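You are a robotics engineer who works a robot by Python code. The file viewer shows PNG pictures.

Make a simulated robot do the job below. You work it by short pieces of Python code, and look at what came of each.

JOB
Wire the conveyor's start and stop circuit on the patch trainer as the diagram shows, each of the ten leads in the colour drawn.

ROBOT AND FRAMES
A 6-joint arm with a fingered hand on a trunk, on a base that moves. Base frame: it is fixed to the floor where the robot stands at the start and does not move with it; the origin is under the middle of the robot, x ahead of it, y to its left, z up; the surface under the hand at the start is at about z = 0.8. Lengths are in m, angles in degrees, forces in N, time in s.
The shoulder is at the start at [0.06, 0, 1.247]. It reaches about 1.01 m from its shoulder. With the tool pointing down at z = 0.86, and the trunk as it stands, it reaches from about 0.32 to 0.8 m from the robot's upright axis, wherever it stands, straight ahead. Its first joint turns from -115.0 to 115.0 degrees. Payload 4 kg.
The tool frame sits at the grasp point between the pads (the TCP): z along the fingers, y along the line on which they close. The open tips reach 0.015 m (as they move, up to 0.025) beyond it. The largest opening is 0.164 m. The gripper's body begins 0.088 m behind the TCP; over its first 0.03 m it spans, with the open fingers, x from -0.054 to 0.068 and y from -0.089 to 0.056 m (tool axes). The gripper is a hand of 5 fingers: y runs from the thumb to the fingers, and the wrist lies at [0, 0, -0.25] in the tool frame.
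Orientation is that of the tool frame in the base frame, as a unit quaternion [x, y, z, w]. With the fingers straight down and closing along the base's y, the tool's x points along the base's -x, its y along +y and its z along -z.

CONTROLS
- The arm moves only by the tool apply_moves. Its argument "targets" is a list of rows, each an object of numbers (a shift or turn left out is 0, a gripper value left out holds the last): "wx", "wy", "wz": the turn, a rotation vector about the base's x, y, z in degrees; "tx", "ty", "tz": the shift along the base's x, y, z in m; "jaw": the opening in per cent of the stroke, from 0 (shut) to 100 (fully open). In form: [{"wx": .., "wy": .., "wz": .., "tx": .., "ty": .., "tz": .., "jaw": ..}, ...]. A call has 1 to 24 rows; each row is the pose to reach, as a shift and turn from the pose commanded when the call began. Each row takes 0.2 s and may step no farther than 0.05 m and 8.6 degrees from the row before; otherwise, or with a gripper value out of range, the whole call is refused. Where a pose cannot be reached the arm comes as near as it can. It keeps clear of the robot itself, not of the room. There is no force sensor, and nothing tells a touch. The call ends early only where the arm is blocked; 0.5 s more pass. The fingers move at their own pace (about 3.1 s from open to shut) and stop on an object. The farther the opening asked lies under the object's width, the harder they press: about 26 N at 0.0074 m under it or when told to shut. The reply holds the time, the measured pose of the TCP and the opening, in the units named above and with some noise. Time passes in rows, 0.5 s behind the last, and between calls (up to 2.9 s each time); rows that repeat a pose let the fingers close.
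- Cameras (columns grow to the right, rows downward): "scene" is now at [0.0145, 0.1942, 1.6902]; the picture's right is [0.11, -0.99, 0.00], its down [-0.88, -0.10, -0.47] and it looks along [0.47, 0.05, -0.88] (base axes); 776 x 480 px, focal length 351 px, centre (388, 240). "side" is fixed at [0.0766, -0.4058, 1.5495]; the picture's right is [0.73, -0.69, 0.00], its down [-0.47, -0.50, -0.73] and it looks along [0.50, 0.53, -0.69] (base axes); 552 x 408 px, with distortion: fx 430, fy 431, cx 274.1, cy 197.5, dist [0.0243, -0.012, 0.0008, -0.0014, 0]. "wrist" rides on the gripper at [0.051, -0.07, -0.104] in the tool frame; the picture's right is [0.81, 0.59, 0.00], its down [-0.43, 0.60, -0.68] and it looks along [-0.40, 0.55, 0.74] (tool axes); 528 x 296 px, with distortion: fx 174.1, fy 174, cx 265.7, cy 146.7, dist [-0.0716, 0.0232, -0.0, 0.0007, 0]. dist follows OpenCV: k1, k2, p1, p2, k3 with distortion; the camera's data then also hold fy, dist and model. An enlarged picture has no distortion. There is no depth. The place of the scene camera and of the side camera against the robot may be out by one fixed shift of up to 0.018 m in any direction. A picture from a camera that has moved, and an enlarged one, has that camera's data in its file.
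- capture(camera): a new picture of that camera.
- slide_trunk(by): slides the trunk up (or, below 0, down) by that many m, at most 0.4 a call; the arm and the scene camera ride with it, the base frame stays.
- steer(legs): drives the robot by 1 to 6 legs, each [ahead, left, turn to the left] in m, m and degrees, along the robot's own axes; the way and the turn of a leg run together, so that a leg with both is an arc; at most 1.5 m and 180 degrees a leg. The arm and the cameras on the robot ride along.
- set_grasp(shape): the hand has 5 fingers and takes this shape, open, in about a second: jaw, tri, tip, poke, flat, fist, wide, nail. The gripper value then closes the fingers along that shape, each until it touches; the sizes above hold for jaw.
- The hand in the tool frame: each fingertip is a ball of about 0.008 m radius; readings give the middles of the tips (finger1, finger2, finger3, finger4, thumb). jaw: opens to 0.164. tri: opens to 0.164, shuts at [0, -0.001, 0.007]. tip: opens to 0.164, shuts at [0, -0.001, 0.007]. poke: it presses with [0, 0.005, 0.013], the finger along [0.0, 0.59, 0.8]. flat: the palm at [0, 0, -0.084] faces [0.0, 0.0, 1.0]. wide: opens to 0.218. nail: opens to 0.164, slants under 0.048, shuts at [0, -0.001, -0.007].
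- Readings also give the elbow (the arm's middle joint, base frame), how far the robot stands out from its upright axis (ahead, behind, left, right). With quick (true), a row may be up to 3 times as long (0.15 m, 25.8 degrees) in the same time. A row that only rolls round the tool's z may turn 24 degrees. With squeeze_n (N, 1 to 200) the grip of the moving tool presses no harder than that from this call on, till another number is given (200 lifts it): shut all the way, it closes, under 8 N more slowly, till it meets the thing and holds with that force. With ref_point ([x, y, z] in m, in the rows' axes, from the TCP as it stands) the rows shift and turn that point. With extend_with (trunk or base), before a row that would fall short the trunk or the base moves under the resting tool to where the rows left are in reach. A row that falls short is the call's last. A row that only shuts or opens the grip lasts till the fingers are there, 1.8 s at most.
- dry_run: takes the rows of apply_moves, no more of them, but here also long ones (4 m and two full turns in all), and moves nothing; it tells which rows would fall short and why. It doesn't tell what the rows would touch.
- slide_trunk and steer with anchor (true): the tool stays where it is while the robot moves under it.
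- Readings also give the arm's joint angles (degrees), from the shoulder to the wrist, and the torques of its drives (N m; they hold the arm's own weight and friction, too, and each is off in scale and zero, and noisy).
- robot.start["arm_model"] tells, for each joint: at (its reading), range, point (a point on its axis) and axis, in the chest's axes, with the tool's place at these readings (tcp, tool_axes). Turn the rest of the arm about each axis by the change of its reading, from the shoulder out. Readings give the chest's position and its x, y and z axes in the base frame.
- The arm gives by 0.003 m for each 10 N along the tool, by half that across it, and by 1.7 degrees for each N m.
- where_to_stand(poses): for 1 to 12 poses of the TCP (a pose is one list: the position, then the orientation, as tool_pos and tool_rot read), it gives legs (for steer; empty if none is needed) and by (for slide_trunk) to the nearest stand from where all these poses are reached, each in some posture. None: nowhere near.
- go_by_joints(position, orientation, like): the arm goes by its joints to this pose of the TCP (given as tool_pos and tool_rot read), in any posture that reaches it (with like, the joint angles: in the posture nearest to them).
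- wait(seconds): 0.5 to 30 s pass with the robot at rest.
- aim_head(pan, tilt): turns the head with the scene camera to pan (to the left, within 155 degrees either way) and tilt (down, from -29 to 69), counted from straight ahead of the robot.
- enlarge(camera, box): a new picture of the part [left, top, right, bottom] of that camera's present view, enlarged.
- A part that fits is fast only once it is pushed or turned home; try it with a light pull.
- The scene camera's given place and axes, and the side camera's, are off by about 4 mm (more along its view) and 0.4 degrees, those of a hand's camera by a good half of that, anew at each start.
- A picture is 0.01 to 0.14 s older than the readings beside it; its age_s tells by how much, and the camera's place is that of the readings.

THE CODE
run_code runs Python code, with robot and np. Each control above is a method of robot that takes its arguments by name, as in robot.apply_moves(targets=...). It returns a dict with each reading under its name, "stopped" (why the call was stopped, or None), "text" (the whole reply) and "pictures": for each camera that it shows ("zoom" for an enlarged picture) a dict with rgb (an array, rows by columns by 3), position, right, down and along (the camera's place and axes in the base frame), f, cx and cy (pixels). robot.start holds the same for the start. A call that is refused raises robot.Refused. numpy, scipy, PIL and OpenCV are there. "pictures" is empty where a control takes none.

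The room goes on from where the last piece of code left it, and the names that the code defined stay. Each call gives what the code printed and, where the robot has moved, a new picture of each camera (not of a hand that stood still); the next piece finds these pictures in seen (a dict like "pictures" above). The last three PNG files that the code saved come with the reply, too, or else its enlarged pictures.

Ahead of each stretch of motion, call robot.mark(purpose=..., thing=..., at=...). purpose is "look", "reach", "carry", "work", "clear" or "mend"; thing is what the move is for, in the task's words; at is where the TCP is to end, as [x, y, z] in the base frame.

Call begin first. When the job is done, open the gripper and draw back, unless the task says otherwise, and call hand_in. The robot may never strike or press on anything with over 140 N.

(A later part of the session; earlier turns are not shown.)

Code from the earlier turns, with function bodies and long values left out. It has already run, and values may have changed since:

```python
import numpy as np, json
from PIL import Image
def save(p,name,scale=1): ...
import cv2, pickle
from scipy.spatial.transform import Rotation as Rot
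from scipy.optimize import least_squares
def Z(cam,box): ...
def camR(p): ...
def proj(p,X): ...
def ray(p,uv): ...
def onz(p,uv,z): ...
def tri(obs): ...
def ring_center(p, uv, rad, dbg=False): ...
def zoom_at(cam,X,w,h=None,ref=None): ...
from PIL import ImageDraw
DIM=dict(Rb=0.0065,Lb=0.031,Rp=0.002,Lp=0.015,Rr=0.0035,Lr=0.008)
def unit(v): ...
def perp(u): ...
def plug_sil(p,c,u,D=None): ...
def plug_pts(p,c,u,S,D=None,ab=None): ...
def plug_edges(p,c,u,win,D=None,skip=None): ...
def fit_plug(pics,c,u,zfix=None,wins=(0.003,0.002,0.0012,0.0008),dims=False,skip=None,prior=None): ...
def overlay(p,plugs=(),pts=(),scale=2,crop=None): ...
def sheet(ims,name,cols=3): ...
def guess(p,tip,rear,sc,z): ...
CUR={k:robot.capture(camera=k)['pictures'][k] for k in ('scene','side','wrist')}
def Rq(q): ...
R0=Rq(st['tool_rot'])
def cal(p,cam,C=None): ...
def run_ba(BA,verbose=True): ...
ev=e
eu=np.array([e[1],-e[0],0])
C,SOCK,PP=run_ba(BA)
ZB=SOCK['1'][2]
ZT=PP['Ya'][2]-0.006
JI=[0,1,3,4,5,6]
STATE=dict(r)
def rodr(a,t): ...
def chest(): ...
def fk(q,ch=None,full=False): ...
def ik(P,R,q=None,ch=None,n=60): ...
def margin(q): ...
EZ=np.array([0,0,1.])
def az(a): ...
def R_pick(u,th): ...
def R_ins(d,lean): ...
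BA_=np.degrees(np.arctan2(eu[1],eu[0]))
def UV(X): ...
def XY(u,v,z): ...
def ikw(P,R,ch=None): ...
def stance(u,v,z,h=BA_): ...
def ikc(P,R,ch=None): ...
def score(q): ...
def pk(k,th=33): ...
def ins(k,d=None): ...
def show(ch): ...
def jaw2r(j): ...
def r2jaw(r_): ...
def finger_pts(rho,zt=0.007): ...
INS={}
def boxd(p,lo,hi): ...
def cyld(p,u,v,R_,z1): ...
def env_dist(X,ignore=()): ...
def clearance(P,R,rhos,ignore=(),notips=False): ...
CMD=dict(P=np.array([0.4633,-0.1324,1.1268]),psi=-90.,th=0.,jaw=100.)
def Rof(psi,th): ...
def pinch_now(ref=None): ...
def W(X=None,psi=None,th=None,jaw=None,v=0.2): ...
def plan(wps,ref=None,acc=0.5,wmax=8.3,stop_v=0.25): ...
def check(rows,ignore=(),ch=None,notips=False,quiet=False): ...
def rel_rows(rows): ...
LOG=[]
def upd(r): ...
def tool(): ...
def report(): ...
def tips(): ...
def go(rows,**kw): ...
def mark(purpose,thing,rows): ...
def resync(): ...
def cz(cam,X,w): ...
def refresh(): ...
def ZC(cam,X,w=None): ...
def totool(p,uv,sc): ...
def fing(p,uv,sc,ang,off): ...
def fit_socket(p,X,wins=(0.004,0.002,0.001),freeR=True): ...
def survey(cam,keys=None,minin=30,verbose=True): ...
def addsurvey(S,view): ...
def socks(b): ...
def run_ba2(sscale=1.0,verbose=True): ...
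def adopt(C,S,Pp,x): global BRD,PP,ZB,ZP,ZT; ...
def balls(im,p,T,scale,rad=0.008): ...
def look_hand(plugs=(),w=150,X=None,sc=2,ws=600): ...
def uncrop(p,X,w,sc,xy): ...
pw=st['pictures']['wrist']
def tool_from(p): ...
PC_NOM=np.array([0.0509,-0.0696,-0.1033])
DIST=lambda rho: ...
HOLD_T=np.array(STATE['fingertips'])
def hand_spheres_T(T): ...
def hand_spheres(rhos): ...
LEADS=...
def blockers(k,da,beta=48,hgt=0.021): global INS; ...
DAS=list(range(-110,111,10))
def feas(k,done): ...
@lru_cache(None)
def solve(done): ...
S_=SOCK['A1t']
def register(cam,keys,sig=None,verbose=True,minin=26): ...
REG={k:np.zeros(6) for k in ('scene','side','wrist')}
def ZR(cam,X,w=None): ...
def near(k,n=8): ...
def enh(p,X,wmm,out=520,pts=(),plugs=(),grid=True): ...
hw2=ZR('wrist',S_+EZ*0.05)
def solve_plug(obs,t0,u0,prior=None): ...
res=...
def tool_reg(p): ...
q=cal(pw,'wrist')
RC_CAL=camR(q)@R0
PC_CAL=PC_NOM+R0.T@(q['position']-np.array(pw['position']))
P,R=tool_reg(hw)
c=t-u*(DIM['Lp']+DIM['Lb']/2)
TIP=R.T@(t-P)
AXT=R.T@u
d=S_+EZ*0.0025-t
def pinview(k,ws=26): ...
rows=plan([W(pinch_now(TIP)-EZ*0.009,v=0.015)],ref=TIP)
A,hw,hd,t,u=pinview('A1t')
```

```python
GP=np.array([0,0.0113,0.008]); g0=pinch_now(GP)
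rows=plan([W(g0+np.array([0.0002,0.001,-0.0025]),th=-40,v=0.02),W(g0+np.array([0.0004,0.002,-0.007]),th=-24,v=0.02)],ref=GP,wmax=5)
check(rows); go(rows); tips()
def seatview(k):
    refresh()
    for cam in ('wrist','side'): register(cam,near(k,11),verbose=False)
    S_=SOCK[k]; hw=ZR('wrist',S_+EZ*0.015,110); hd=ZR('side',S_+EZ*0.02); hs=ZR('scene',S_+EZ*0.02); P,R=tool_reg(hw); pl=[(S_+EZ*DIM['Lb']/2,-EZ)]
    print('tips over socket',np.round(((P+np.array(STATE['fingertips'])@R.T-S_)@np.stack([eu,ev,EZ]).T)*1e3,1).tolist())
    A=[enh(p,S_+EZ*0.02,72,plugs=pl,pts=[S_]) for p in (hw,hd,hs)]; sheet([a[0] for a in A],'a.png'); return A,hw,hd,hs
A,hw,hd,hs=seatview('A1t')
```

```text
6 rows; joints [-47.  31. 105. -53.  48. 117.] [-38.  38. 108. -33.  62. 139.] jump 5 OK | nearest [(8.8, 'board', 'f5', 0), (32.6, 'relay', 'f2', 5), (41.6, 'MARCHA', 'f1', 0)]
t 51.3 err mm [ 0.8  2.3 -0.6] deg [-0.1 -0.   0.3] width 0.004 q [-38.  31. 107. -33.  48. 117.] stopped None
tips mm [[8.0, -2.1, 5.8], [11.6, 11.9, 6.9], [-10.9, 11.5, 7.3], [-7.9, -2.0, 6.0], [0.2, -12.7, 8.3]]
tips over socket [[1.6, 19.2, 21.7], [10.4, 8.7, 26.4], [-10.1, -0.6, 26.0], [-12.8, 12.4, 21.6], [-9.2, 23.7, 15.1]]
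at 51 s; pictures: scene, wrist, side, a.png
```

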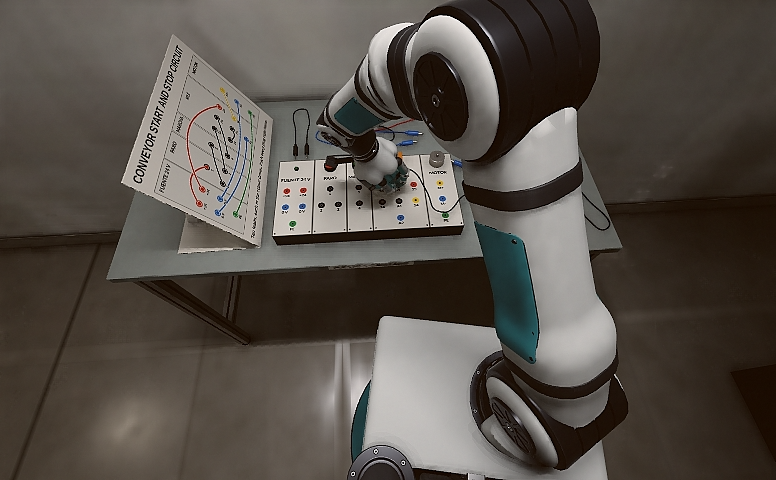

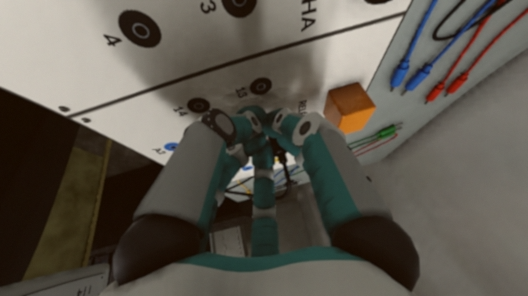

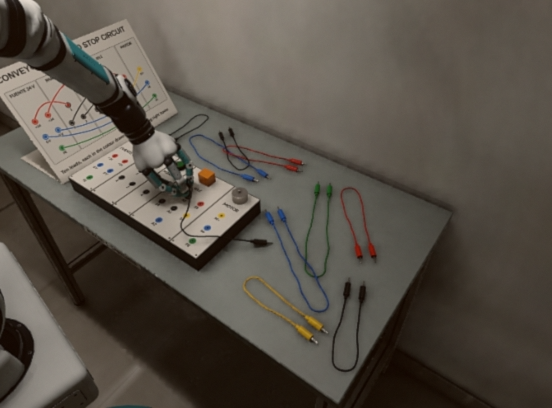

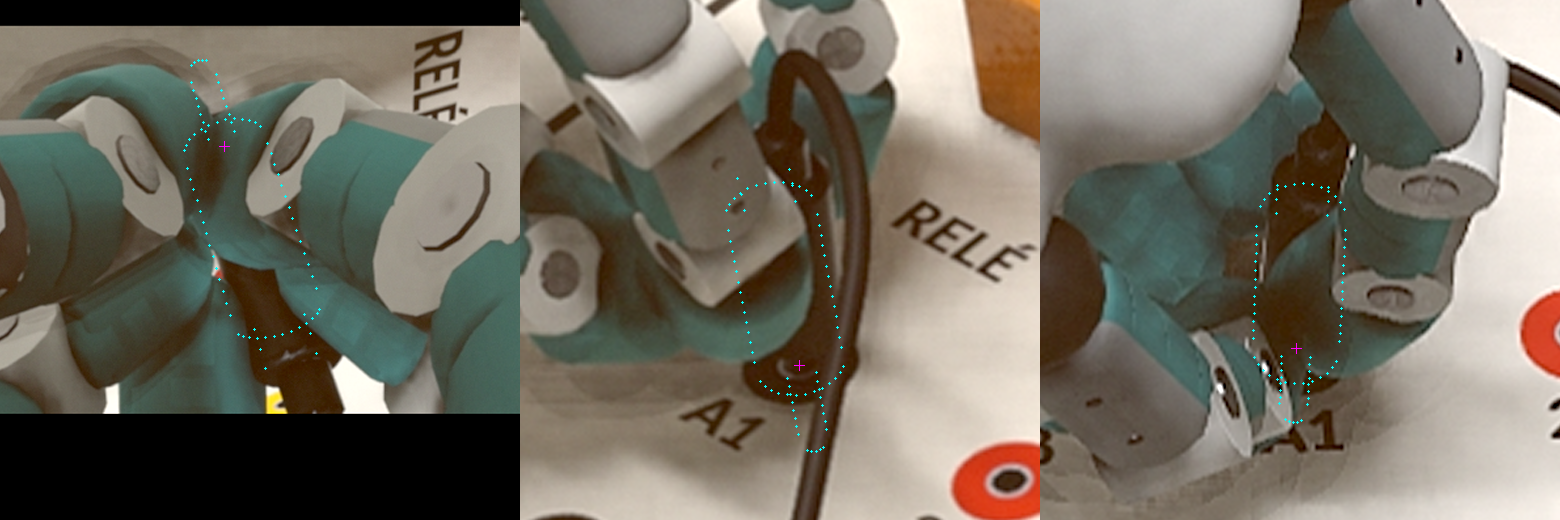

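```python
GP=np.array([0,0.0135,0.008]); g0=pinch_now(GP); d=az(CMD['psi'])
rows=plan([W(g0-d*0.0015-EZ*0.003,th=-12,v=0.02),W(g0-d*0.0025-EZ*0.010,th=-6,v=0.015)],ref=GP,wmax=5)
check(rows); go(rows,squeeze_n=26); tips()
A,hw,hd,hs=seatview('A1t')
```

```text
5 rows; joints [-36.  29. 107. -27.  43.  91.] [-29.  30. 108.  -9.  46. 111.] jump 7 OK | nearest [(12.3, 'board', 'f5tip', 4), (22.1, 'relay', 'f2', 4), (52.4, 'MARCHA', 'f1', 0)]
t 52.7 err mm [0.6 4.9 3.1] deg [-0.1 -0.2  0.2] width 0.0007 q [-30.  30. 107.  -9.  43.  91.] stopped None
tips mm [[4.5, 0.6, 6.5], [8.5, 8.2, 4.9], [-10.5, 8.5, 6.0], [-3.7, -0.1, 5.6], [0.2, -8.0, 6.6]]
tips over socket [[0.3, 15.3, 19.1], [7.1, 10.3, 21.5], [-10.0, 2.0, 20.4], [-7.4, 12.6, 19.9], [-7.1, 21.3, 18.1]]
at 53 s; pictures: scene, wrist, side, a.png
```

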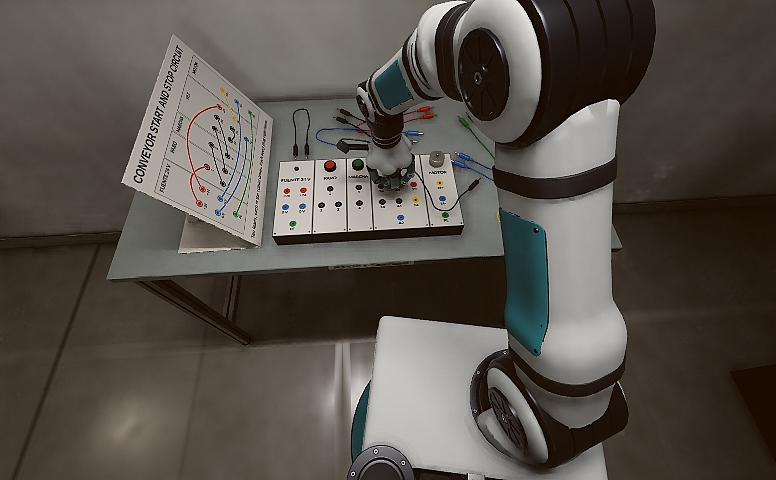

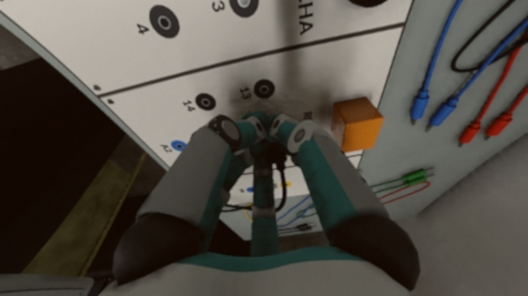

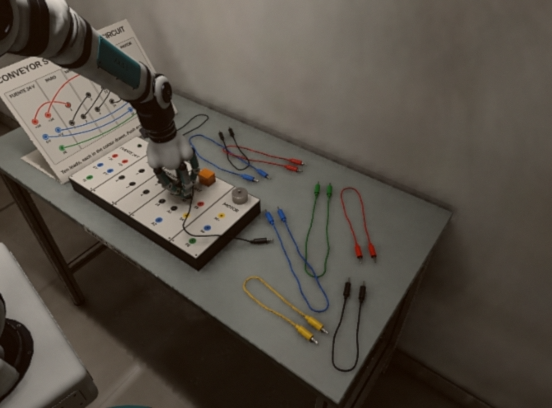

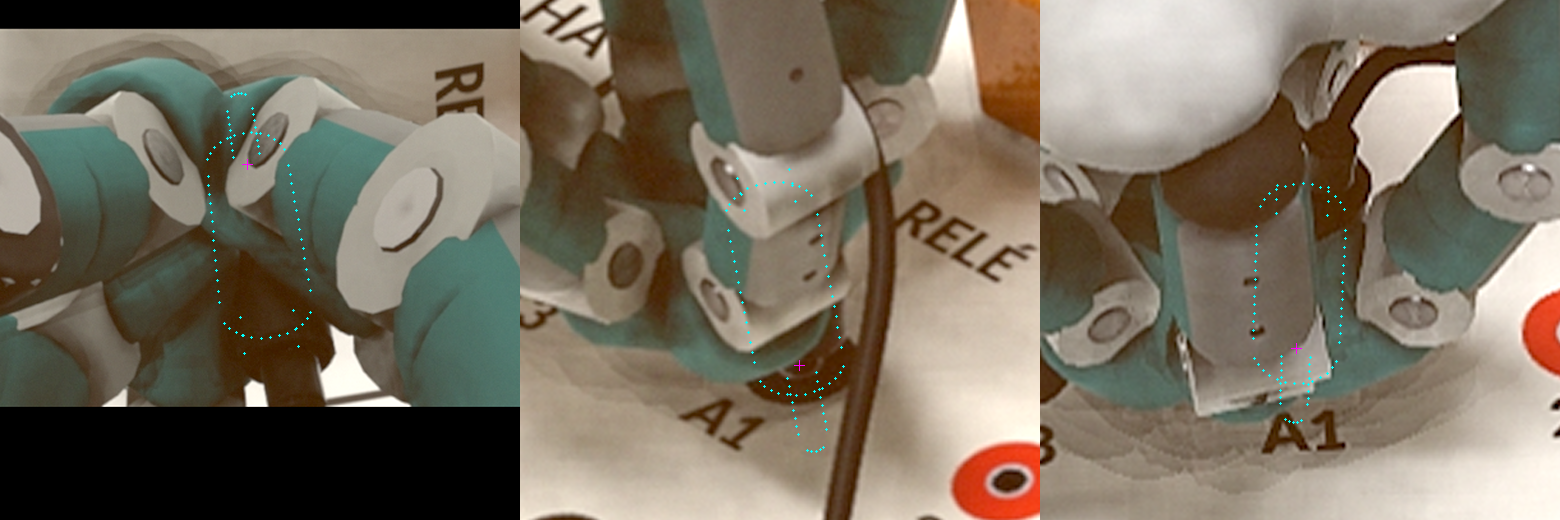

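```python
g0=pinch_now(GP)
rows=plan([W(g0+d*0.002+EZ*0.004,th=-4,jaw=12,v=0.02),W(g0+EZ*0.012,th=0,jaw=22,v=0.02)],ref=GP,wmax=5)
check(rows); mark('mend','plug in A1 (upper)',rows); go(rows,squeeze_n=200); tips()
A,hw,hd,hs=seatview('A1t'); P,R=tool_reg(hw); print('true-cmd',(P-CMD['P'])*1e3,'socket in tool',R.T@(S_-P)*1e3)
```

```text
4 rows; joints [-29.  29. 106.  -7.  43.  81.] [-26.  30. 107.   0.  45.  89.] jump 3 OK | nearest [(14.5, 'board', 'f3tip', 0), (22.6, 'relay', 'f2', 3), (56.6, 'MARCHA', 'f1', 0)]
t 54.7 err mm [2.7 0.5 0.5] deg [ 0.1 -0.1  0.3] width 0.0347 q [-26.  28. 106.   0.  45.  81.] stopped None
tips mm [[22.0, -7.2, 6.0], [14.8, 21.9, 5.1], [-14.9, 20.5, 4.8], [-22.5, -7.4, 5.9], [0.7, -23.3, 6.3]]
tips over socket [[13.0, 27.0, 30.0], [18.7, -2.4, 30.9], [-8.9, -13.6, 31.2], [-27.4, 8.5, 30.0], [-13.0, 32.7, 29.6]]
true-cmd [ 1.9814  2.7218 -3.2141] socket in tool [-1.1933 11.8002 35.9923]
at 58 s; pictures: scene, wrist, side, a.png
```

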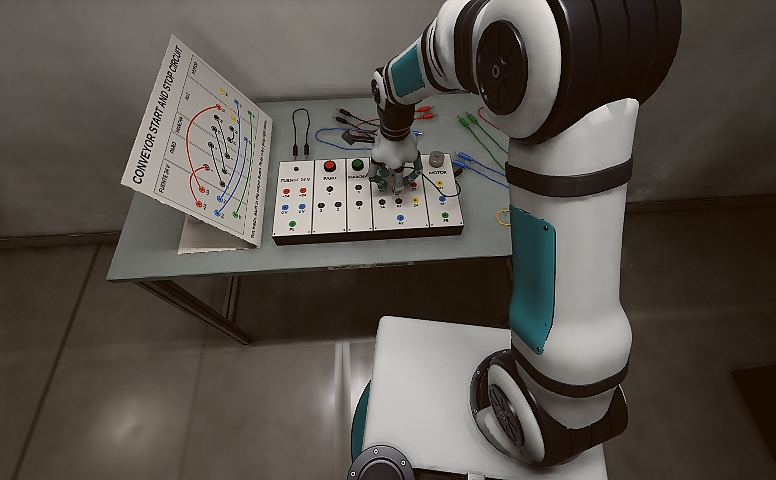

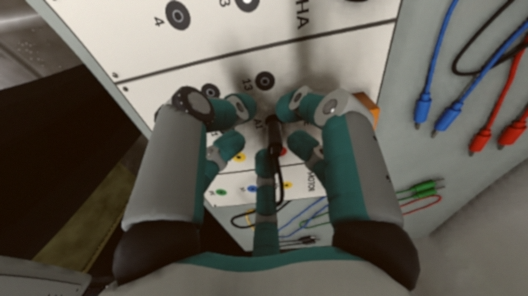

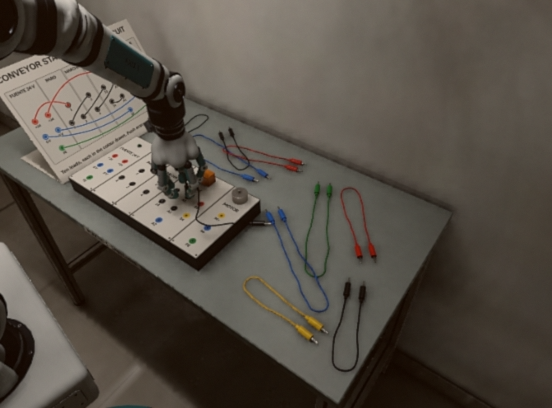

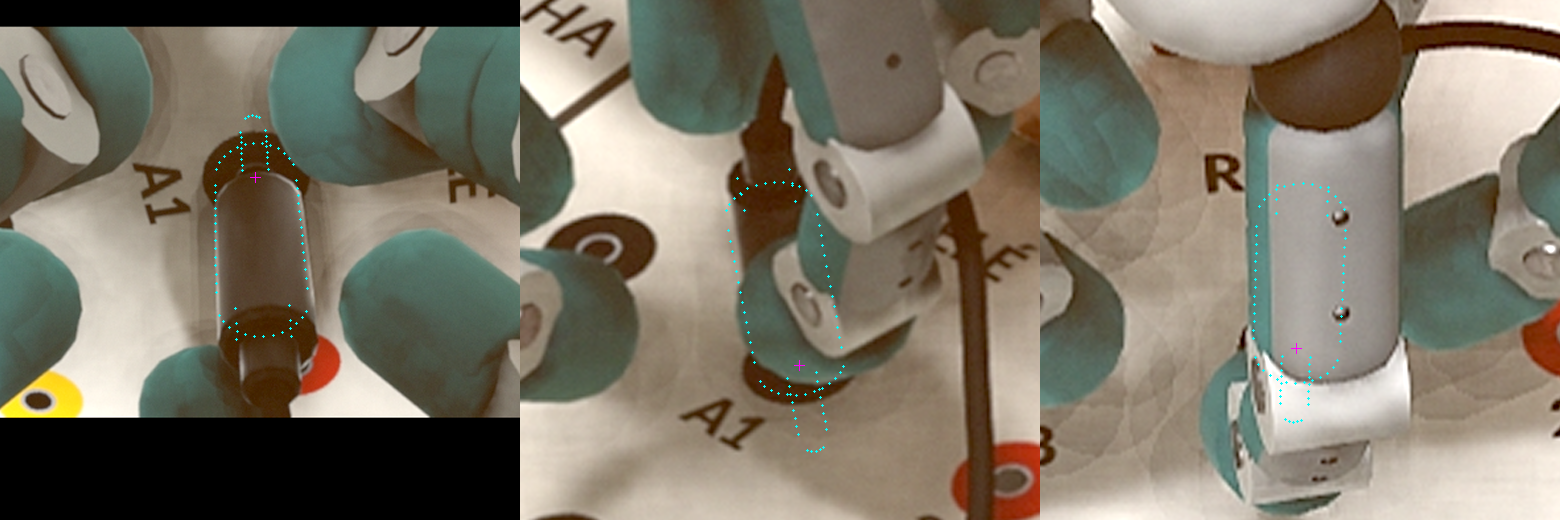

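```python
OFF=P-CMD['P']; CMD['P']=CMD['P']+OFF; ROFF=np.array([0.0,-0.0012,0.0035])
def report():
    P,R=tool(); e=Rot.from_matrix(R@Rof(CMD['psi'],CMD['th']).T).as_rotvec(degrees=True)
    print('t',STATE['clock'],'err mm',np.round((P-ROFF-CMD['P'])*1e3,1),'deg',np.round(e,1),'width',STATE['gripper_width'],'q',np.round(np.array(STATE['joint angles'])[JI]),'stopped',STATE['stopped'])
CT=np.array([0,0,0.006])
rows=plan([W(S_+EZ*0.029,jaw=19,v=0.03)],ref=CT); rows+=[dict(rows[-1],jaw=0.)]
mark('work','plug into A1 (upper)',rows); go(rows); tips()
rows=plan([W(S_+EZ*0.018,v=0.02)],ref=CT); go(rows); tips()
A,hw,hd,hs=seatview('A1t'); P,R=tool_reg(hw); print('true-cmd',(P-CMD['P'])*1e3,'socket in tool',R.T@(S_-P)*1e3)
```

```text
t 60.7 err mm [-0.8 -0.8 -3. ] deg [0.1 0.  0.3] width 0.0133 q [-25.  29. 106.   0.  45.  80.] stopped None
tips mm [[13.0, -4.5, 3.7], [6.9, 9.9, 2.7], [-6.3, 7.8, 6.1], [-9.0, -2.0, 0.4], [0.3, -11.1, 5.6]]
t 61.6 err mm [-0.8  1.5  6.1] deg [ 0.3 -0.1  0.2] width 0.0129 q [-25.  30. 106.   0.  44.  80.] stopped None
tips mm [[13.0, -3.4, 2.2], [5.9, 10.9, 2.1], [-6.3, 7.8, 6.1], [-9.0, -2.0, 0.4], [0.3, -11.1, 5.6]]
tips over socket [[10.7, 9.1, 27.6], [10.2, -6.8, 27.8], [-2.2, -9.1, 23.7], [-8.7, -1.4, 29.4], [-4.1, 10.8, 24.2]]
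true-cmd [0.1668 0.6201 5.837 ] socket in tool [-0.5195  0.388  29.8369]
at 62 s; pictures: scene, wrist, side, a.png
```

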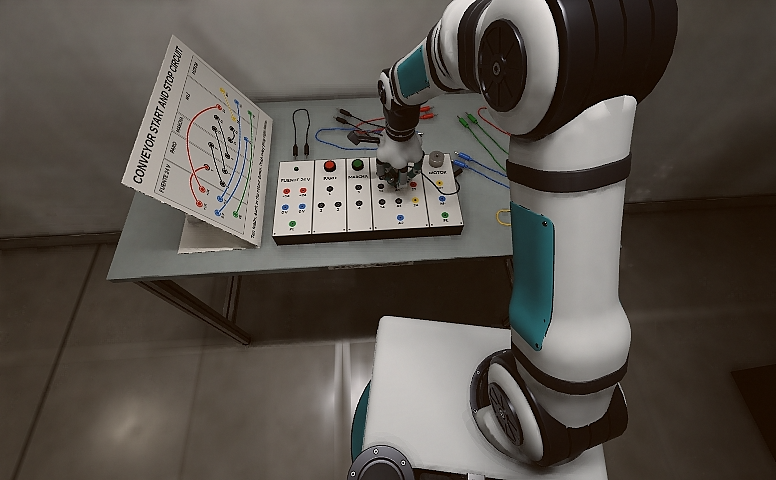

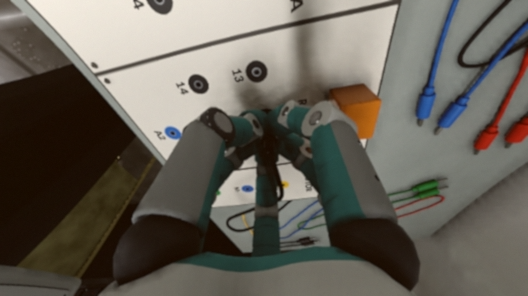

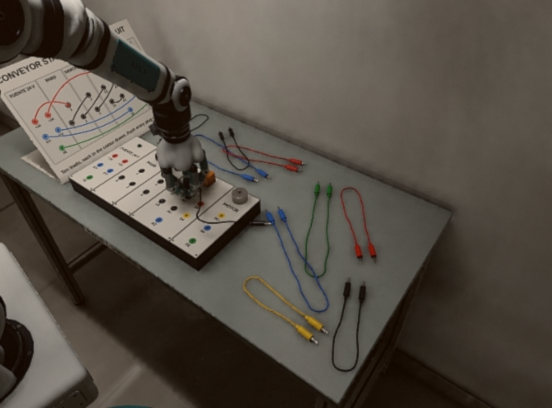

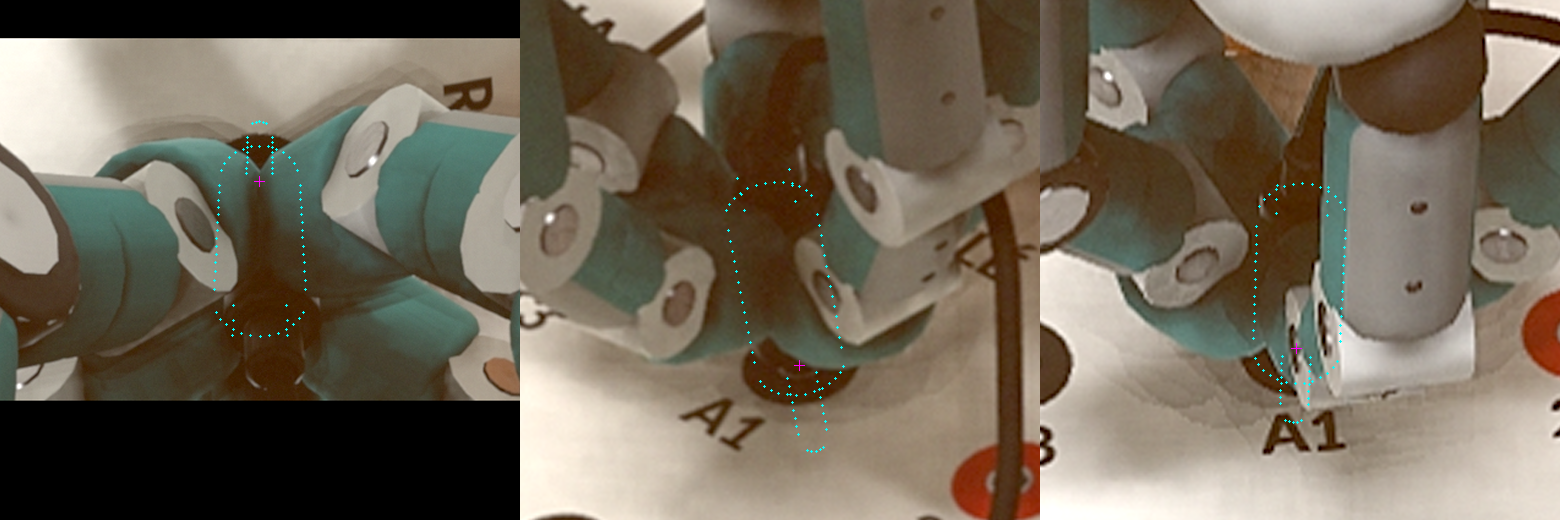

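```python
print(STATE['joint torques'],[l['joint torques'] for l in LOG[-3:-1]])
rows=plan([W(S_+EZ*0.012,v=0.015)],ref=CT); go(rows); tips(); print(STATE['joint torques'])
A,hw,hd,hs=seatview('A1t'); P,R=tool_reg(hw); print('true-cmd',(P-CMD['P'])*1e3,'socket in tool',R.T@(S_-P)*1e3)
```

```text
[2.06, -17.47, -1.25, -7.5, -0.45, -0.78, -0.01] [[-0.18, -23.56, -1.13, -10.47, -0.06, 0.09, 0.03], [1.67, -25.35, -1.13, -12.19, -0.24, -0.24, -0.08]]
t 62.2 err mm [-0.6  0.6  7.8] deg [ 0.3 -0.1  0.2] width 0.013 q [-25.  30. 106.   0.  44.  80.] stopped None
tips mm [[13.0, -3.4, 2.2], [5.9, 10.9, 2.1], [-6.3, 7.8, 6.1], [-9.0, -2.0, 0.4], [0.3, -11.1, 5.6]]
[2.92, -14.33, -1.07, -6.01, -0.5, -0.95, -0.07]
tips over socket [[10.4, 9.2, 23.2], [10.0, -6.7, 23.3], [-2.4, -9.0, 19.3], [-8.9, -1.3, 24.9], [-4.3, 10.9, 19.7]]
true-cmd [-0.065   0.6844  7.3587] socket in tool [-0.3741  0.562  25.359 ]
at 62 s; pictures: scene, wrist, side, a.png
```

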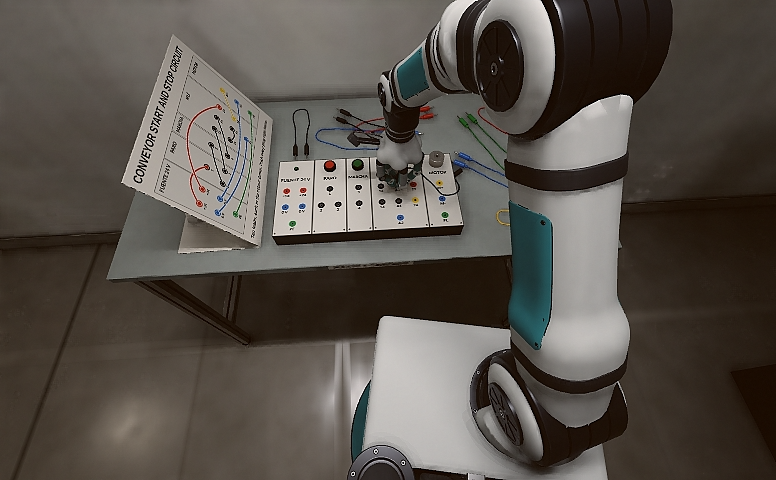

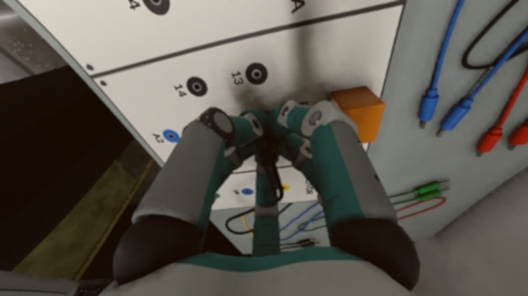

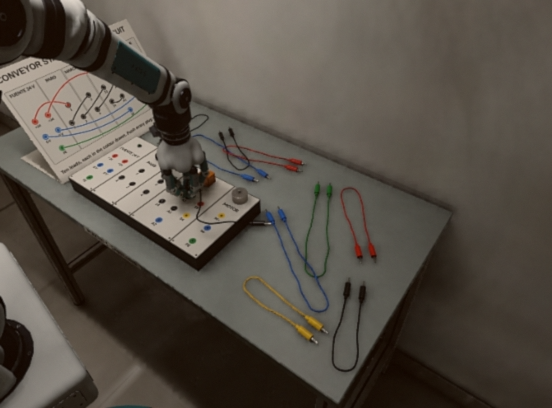

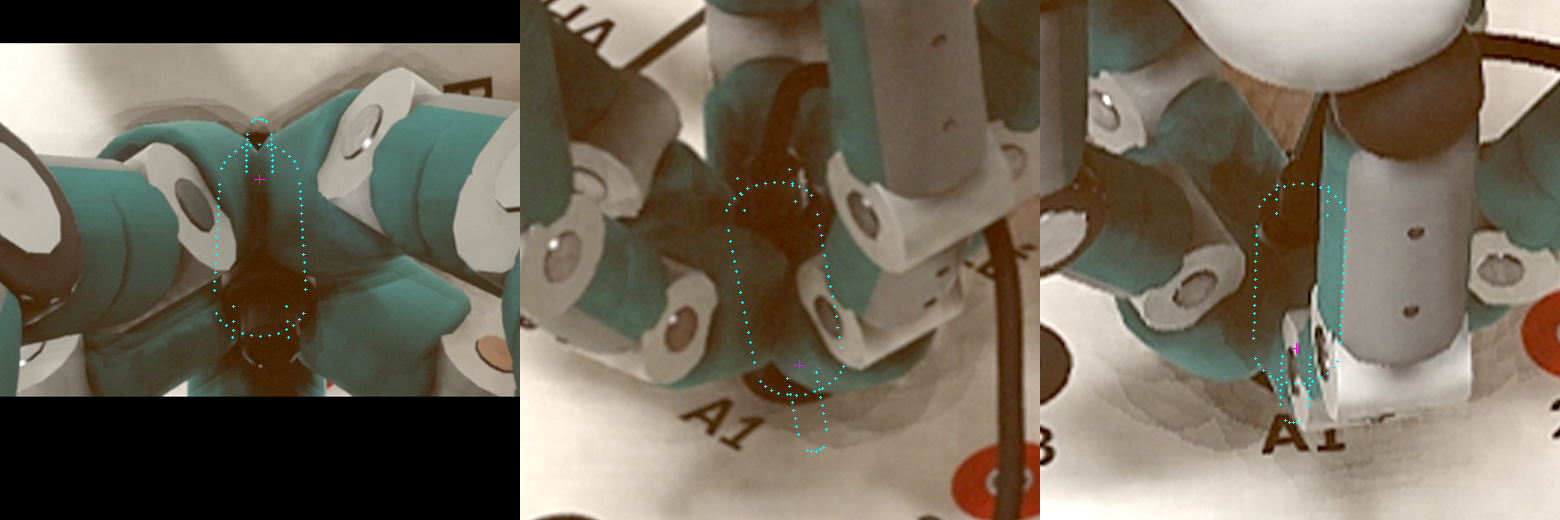

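```python
rows=plan([W(S_+EZ*0.008,v=0.015)],ref=CT); go(rows); tips(); print(STATE['joint torques'])
A,hw,hd,hs=seatview('A1t'); P,R=tool_reg(hw); print('true-cmd',(P-CMD['P'])*1e3,'socket in tool',R.T@(S_-P)*1e3)
```

```text
t 62.7 err mm [-0.6  0.6 11.5] deg [ 0.2 -0.3  0.2] width 0.0129 q [-25.  30. 106.   0.  44.  80.] stopped None
tips mm [[13.0, -3.4, 2.2], [5.9, 10.9, 2.1], [-6.3, 7.8, 6.1], [-9.0, -2.0, 0.4], [0.3, -11.1, 5.6]]
[3.72, -10.66, -1.22, -3.86, -0.57, -1.01, -0.05]
tips over socket [[10.4, 9.2, 23.0], [9.9, -6.7, 23.1], [-2.4, -9.0, 19.0], [-9.0, -1.3, 24.7], [-4.4, 10.9, 19.5]]
true-cmd [-0.1291  0.6589 11.1355] socket in tool [-0.384   0.579  25.1349]
at 63 s; pictures: scene, wrist, side, a.png
```

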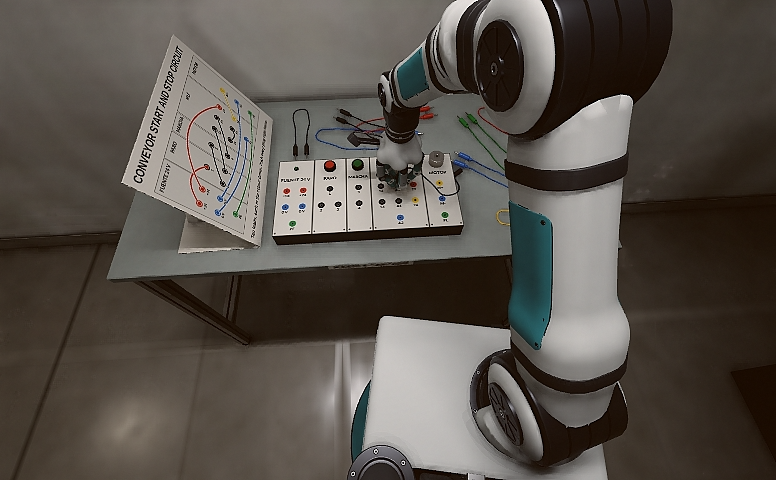

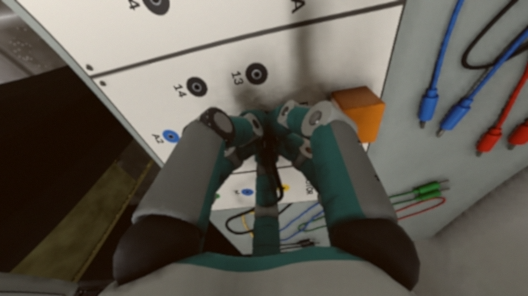

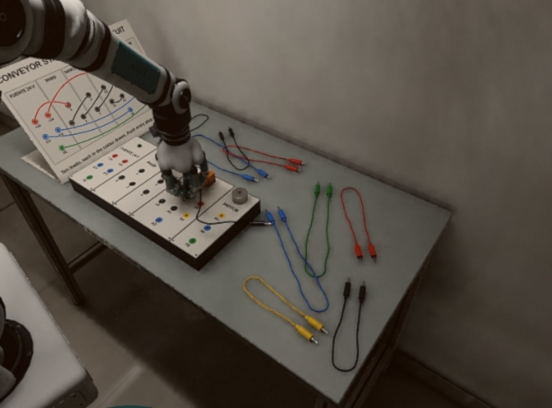

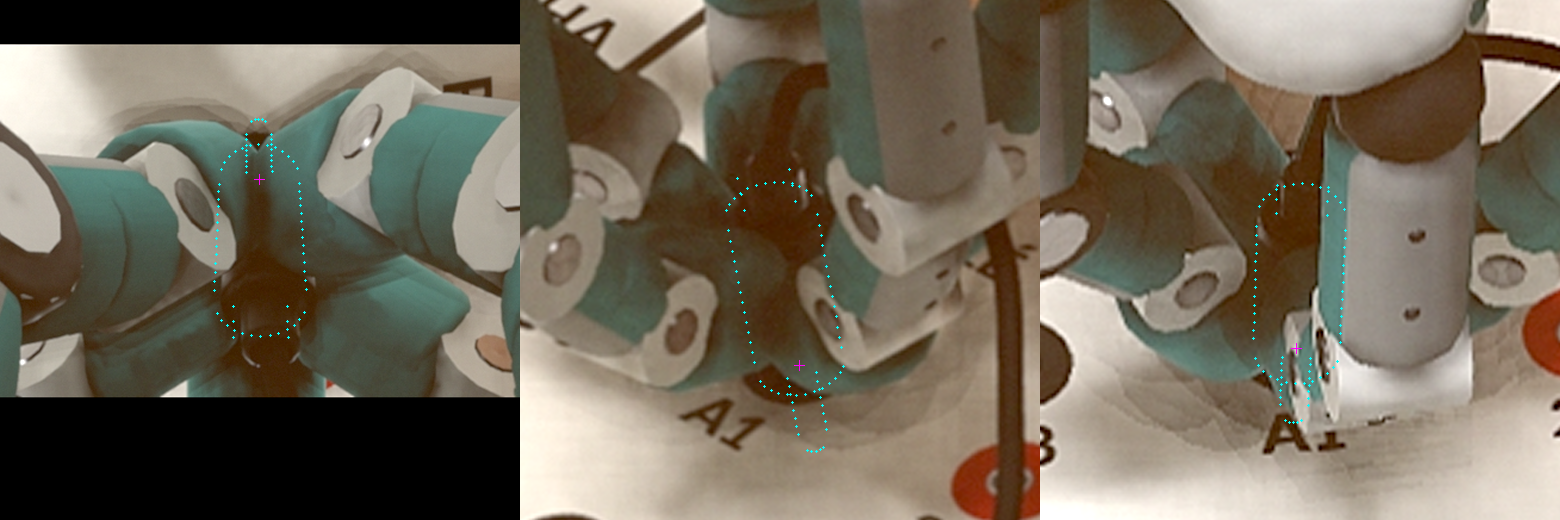

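```python
INS['A1t']=1
def topview(cam,u0,u1,v0,v1,z,ppm=2600,plugs=(),pics=None):
    """picture rectified onto the plane z, table axes: far is up, left is left"""
    Xc=XY((u0+u1)/2,(v0+v1)/2,z); pc=cal(CUR[cam],cam); q=proj(pc,np.array([XY(a,b,z) for a in (u0,u1) for b in (v0,v1)]))
    H,Wd=np.asarray(pc['rgb']).shape[:2]; lo=np.maximum(q.min(0)-3,0); hi=np.minimum(q.max(0)+3,[Wd,H])
    p=cal(cal(Z(cam,[*lo,*hi]),cam),cam,REG); w,h=int((v1-v0)*ppm),int((u1-u0)*ppm)
    vv,uu=np.meshgrid(v1-np.arange(w)/ppm,u1-np.arange(h)/ppm); X=uu.reshape(-1,1)*eu+vv.reshape(-1,1)*ev+EZ*z
    m=proj(p,X).astype(np.float32).reshape(h,w,2); im=cv2.remap(np.asarray(p['rgb']).astype(np.uint8),m[...,0],m[...,1],cv2.INTER_CUBIC)
    im=Image.fromarray(im).point(lambda v:int(255*(v/255)**0.7)); d=ImageDraw.Draw(im); st_=0.05
    for a in np.arange(np.ceil(u0/st_)*st_,u1,st_):
        y=(u1-a)*ppm; d.text((2,y-5),'%.2f'%a,fill=(255,255,0))
        for b in np.arange(np.ceil(v0/st_)*st_,v1,st_): x=(v1-b)*ppm; d.line([x-2,y,x+2,y],fill=(255,255,0)); d.line([x,y-2,x,y+2],fill=(255,255,0))
    for b in np.arange(np.ceil(v0/st_)*st_,v1,st_): d.text(((v1-b)*ppm-10,2),'%.2f'%b,fill=(255,255,0))
    return im
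print({k:np.round(UV(SOCK[k])[:2],4).tolist() for k in ('24L','A1t','PER')})
sheet([topview(cam,0.33,0.65,-0.10,0.22,ZT+0.006,2000) for cam in ('scene','side')],'a.png')
```

```text
{'24L': [0.4744, 0.4662], 'A1t': [0.4742, 0.1962], 'PER': [0.3801, 0.0913]}
at 63 s; pictures: a.png
```

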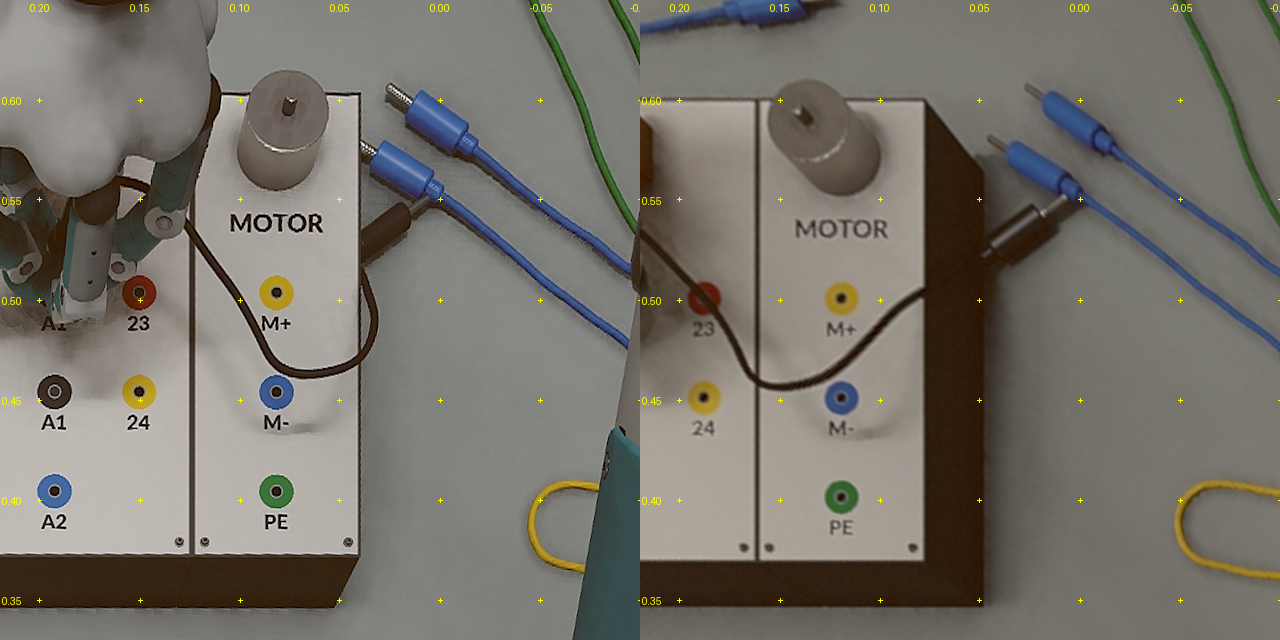

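```python
BU=(0.3505,0.5675); BV=(0.0505,0.4895)
def env_dist(X,ignore=()):
    p=np.stack([X@eu,X@ev,X[:,2]],1); s=lambda k:UV(SOCK[k])
    ub=0.5415
    E={'table':boxd(p,(0.29,-0.33,0.7),(0.85,0.86,ZT)),'board':boxd(p,(BU[0],BV[0],0.7),(BU[1],BV[1],ZB)),'wall':0.87-p[:,0],
       'PARO':cyld(p,ub,s('1')[1],0.016,ZB+0.014),'MARCHA':cyld(p,ub,s('3')[1],0.016,ZB+0.014),'lamp':cyld(p,ub,s('PEL')[1],0.006,ZB+0.008),
       'relay':boxd(p,(0.527,0.180,0.7),(0.556,0.213,ZB+0.033)),'motor':cyld(p,ub,s('M+')[1],0.018,ZB+0.028)}
    n=unit([0,-0.26,0.148]); dc=(p-np.array([0,0.527,ZT]))@n
    E['card']=np.maximum.reduce([dc,0.34-p[:,0],p[:,0]-0.77,p[:,2]-1.066])
    for k in INS:
        q=s(k); E['plug '+k]=np.minimum(cyld(p,q[0],q[1],0.006,ZB+0.029),cyld(p,q[0],q[1],0.0035,ZB+0.037))
    return {k:v for k,v in E.items() if k not in ignore}
GP=np.array([0,0.0113,0.008])
def blockers(k,da,beta=50,marg=1.0):
    global INS
    keep=INS; INS={j:1 for j in SOCK if j!=k}; bl={}; dd=az(BA_+180+da)
    for lean,h,rh,ref in ((beta,0.032,HOLD_T,GP),(beta*0.66,0.029,HOLD_T,GP),(15,0.028,HOLD_T,GP),(5,0.029,[0.024]*5,np.array([0,0.010,0.006])),(0,0.029,[0.022]*5,CT),(0,0.02,[0.0125]*5,CT),(0,0.022,[0.02]*5,CT)):
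        R_=Rof(BA_+180+da,-lean)
        for d,n,_ in clearance(SOCK[k]+EZ*h-R_@ref,R_,rh,ignore=('board',)):
            if d<marg: bl[n.replace('plug ','')]=min(d,bl.get(n.replace('plug ',''),9))
    INS=keep; return bl
BL={k:{da:blockers(k,da) for da in DAS} for k in SOCK}
for k in ('24R','1','3','13','23','A1b','14','2R'): print(k,{da:{a:float(x) for a,x in b.items()} for da,b in BL[k].items() if da in(-90,-50,-20,0,20,50,90)})
solve.cache_clear()
for l,(a,b) in LEADS.items():
    if l=='K_c': print(l,solve(frozenset((a,b))))
cS=ZR('scene',XY(0.47,0.11,ZB+0.01),129); cD=ZR('side',XY(0.47,0.11,ZB+0.01),100)
overlay(cS,scale=1.5).save('a.png'); overlay(cD,scale=2).save('b.png')
```

```text
24R {-90: {'card': -34.7, '24L': -14.7, '0L': -3.5}, -50: {'card': -17.0, '24L': -9.5, '0L': -6.8, '0R': -4.3}, -20: {'PEL': -4.1, '0R': 0.1, '24L': -4.8}, 0: {'0R': -11.6, '0L': -10.1, '2L': -8.0, '24L': 0.6}, 20: {'0R': 0.0}, 50: {'2L': -10.1, '1': -8.0, '0R': -4.8, '2R': 0.9, '24L': -4.5}, 90: {'1': -15.5, '4': -10.2, '2L': -7.6}}
1 {-90: {'24R': -15.5, '24L': -9.0, '0R': -0.5}, -50: {'0R': -12.0, '24R': -8.6, '2L': -3.5}, -20: {'2L': -13.7, '2R': -8.3, '0R': -0.4}, 0: {'2R': -0.6, '2L': -0.4}, 20: {'2R': -13.7, '2L': -9.0}, 50: {'4': -9.3, '3': -8.0, '2R': -3.5}, 90: {'3': -14.4, 'A1b': -4.1, '14': -2.1, '4': 0.9}}
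3 {-90: {'1': -14.4, '2R': -8.0}, -50: {'2R': -11.7, '0R': -10.1, '1': -8.6, '4': -4.3}, -20: {'4': 0.1}, 0: {'4': -11.6, '2R': -7.8, '14': -2.8}, 20: {'14': -0.6, '4': 0.0}, 50: {'14': -16.6, '13': -9.8, '4': -4.8}, 90: {'13': -13.9, 'A1t': -11.8, '24': -10.2, '14': -8.6}}
13 {-90: {'3': -13.9, '4': -7.6}, -50: {'4': -16.6, '2L': -13.9, '3': -10.1, '14': -4.3, 'A1t': -4.5}, -20: {'4': -0.1, '14': 0.1}, 0: {'14': -11.6, 'A1b': -8.8, '4': -4.6, 'A1t': 0.5}, 20: {'A2': -8.7, '14': 0.0, 'A1t': -4.7}, 50: {'A1t': -8.2, 'A1b': -6.8, '14': -4.8, '24': -2.7, '23': -1.8}, 90: {'23': -15.8, 'A1t': -14.7, 'M-': -14.1, 'A1b': -4.4, 'relay': 0.1}}
23 {-90: {'13': -15.8, 'A1t': -14.7, 'A1b': -3.5, 'relay': -1.8}, -50: {'4': -10.1, 'A1t': -9.5, 'A1b': -6.8, '24': -4.3, '13': -3.6, '14': -2.6}, -20: {'A2': -8.6, '24': 0.1, 'A1t': -4.8}, 0: {'24': -11.6, 'A1b': -10.1, 'A1t': 0.6}, 20: {'24': 0.0, 'M-': 0.2}, 50: {'M-': -12.1, 'M+': -8.0, '24': -4.8, 'A1t': -4.5}, 90: {'M+': -15.5, 'M-': -1.6}}
A1b {-90: {'14': -14.7, '4': -11.8, '13': -4.4, '1': -4.1}, -50: {'14': -9.5, 'A2': -4.3, '24': -4.5}, -20: {'A2': 0.1, '14': -4.8}, 0: {'A2': -11.6, '24': 0.5, '14': 0.6}, 20: {'A2': 0.0, '24': -4.7}, 50: {'24': -8.2, 'A2': -4.8, '14': -4.5}, 90: {'24': -14.7, 'M-': -9.0, '23': -3.5}}
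14 {-90: {'4': -13.9, '2R': -9.0, '3': -8.6, '1': -2.1}, -50: {'4': -10.1, 'A1b': -4.5}, -20: {}, 0: {'A2': -8.8, 'A1b': 0.5}, 20: {'A1b': -4.7}, 50: {'A1b': -8.2, 'A2': -6.8, '24': -1.8}, 90: {'24': -15.8, 'A1b': -14.7, 'PER': -14.1, 'A2': -4.4, 'A1t': -3.5}}
2R {-90: {'0R': -16.0, '2L': -14.7, '24L': -2.1}, -50: {'2L': -9.5}, -20: {'2L': -4.8}, 0: {'2L': 0.6}, 20: {}, 50: {'4': -9.6, '2L': -4.5}, 90: {'4': -14.4, 'A2': -14.1, '14': -9.0, '3': -8.0}}
K_c (1, [('24L', '1'), ('24R', '23'), ('2L', '3'), ('2R', '13'), ('14', 'A1b'), ('24', 'M+'), ('0R', 'M-'), ('0L', 'A2'), ('PEL', 'PER')])
at 63 s; pictures: a.png, b.png
```

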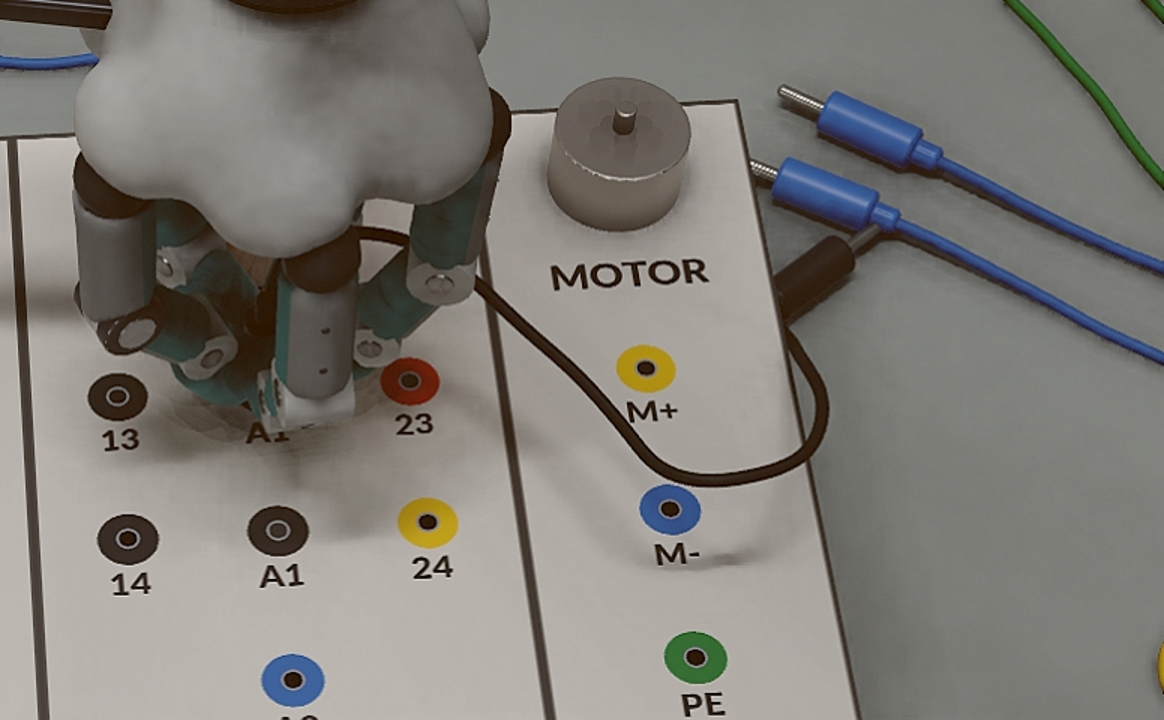

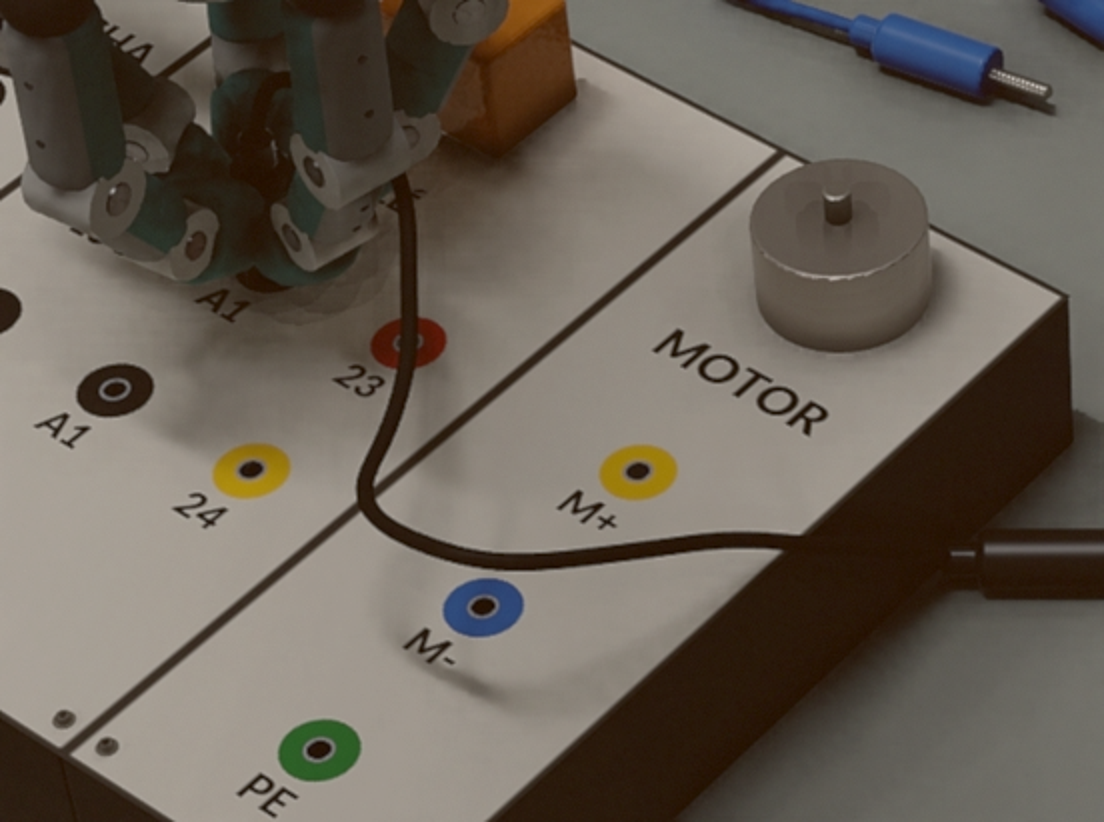

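```python
def curve3d(pa,A_,pb,B_,sa=1,sb=1,zr=None):
    zr=zr or (ZT-0.003,ZB+0.14)
    B_=np.array(B_,float)/sb; out=[]
    for a in np.array(A_,float)/sa:
        zs=np.linspace(*zr,300); X=np.array([onz(pa,a,z) for z in zs]); q=proj(pb,X)
        d=np.full(len(q),1e9)
        for b0,b1 in zip(B_[:-1],B_[1:]):
            t=np.clip(((q-b0)@(b1-b0))/((b1-b0)@(b1-b0)),0,1); d=np.minimum(d,np.linalg.norm(q-b0-t[:,None]*(b1-b0),axis=1))
        idx=[i for i in range(1,len(d)-1) if d[i]<=d[i-1] and d[i]<d[i+1] and d[i]<3]
        out.append([np.round((UV(X[i])-[0,0,ZB])*1e3).astype(int).tolist() for i in idx])
    return out
for o in curve3d(cS,[(405,240),(475,283),(540,340),(600,400),(650,460),(700,481),(770,473),(812,450),(822,410),(810,365),(790,335)],cD,[(400,175),(408,250),(408,345),(395,410),(368,480),(385,525),(450,552),(520,562),(620,553),(730,540),(800,542),(870,546),(950,562)],1.5,2): print(o)
cb=ZR('side',XY(0.53,0.03,ZT),92); c0=XY(0.535,0.026,ZT+0.007); u0=az(BA_-45)
c,u,info=fit_plug([cS,cb],c0,u0,wins=(0.005,0.003,0.002,0.001)); print(UV(c)-[0,0,ZT],u,info['med'])
sheet([enh(p,c,90,plugs=[(c,u)])[0] for p in (cS,cb)],'a.png')
```

```text
[]
[[467, 143, 49]]
[[451, 127, 44]]
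[[496, 96, -43], [433, 114, 41]]
[[446, 93, -4], [414, 103, 41]]
[[409, 91, 38]]
[[396, 78, 58]]
[[412, 63, 44], [389, 72, 76]]
[[431, 55, 34], [393, 71, 87]]
[[459, 51, 17], [401, 74, 93]]
[[488, 48, -6], [408, 78, 97]]
[0.5323 0.0282 0.0069] [ 0.651  -0.6937  0.3082] 0.295
at 63 s; pictures: a.png
```

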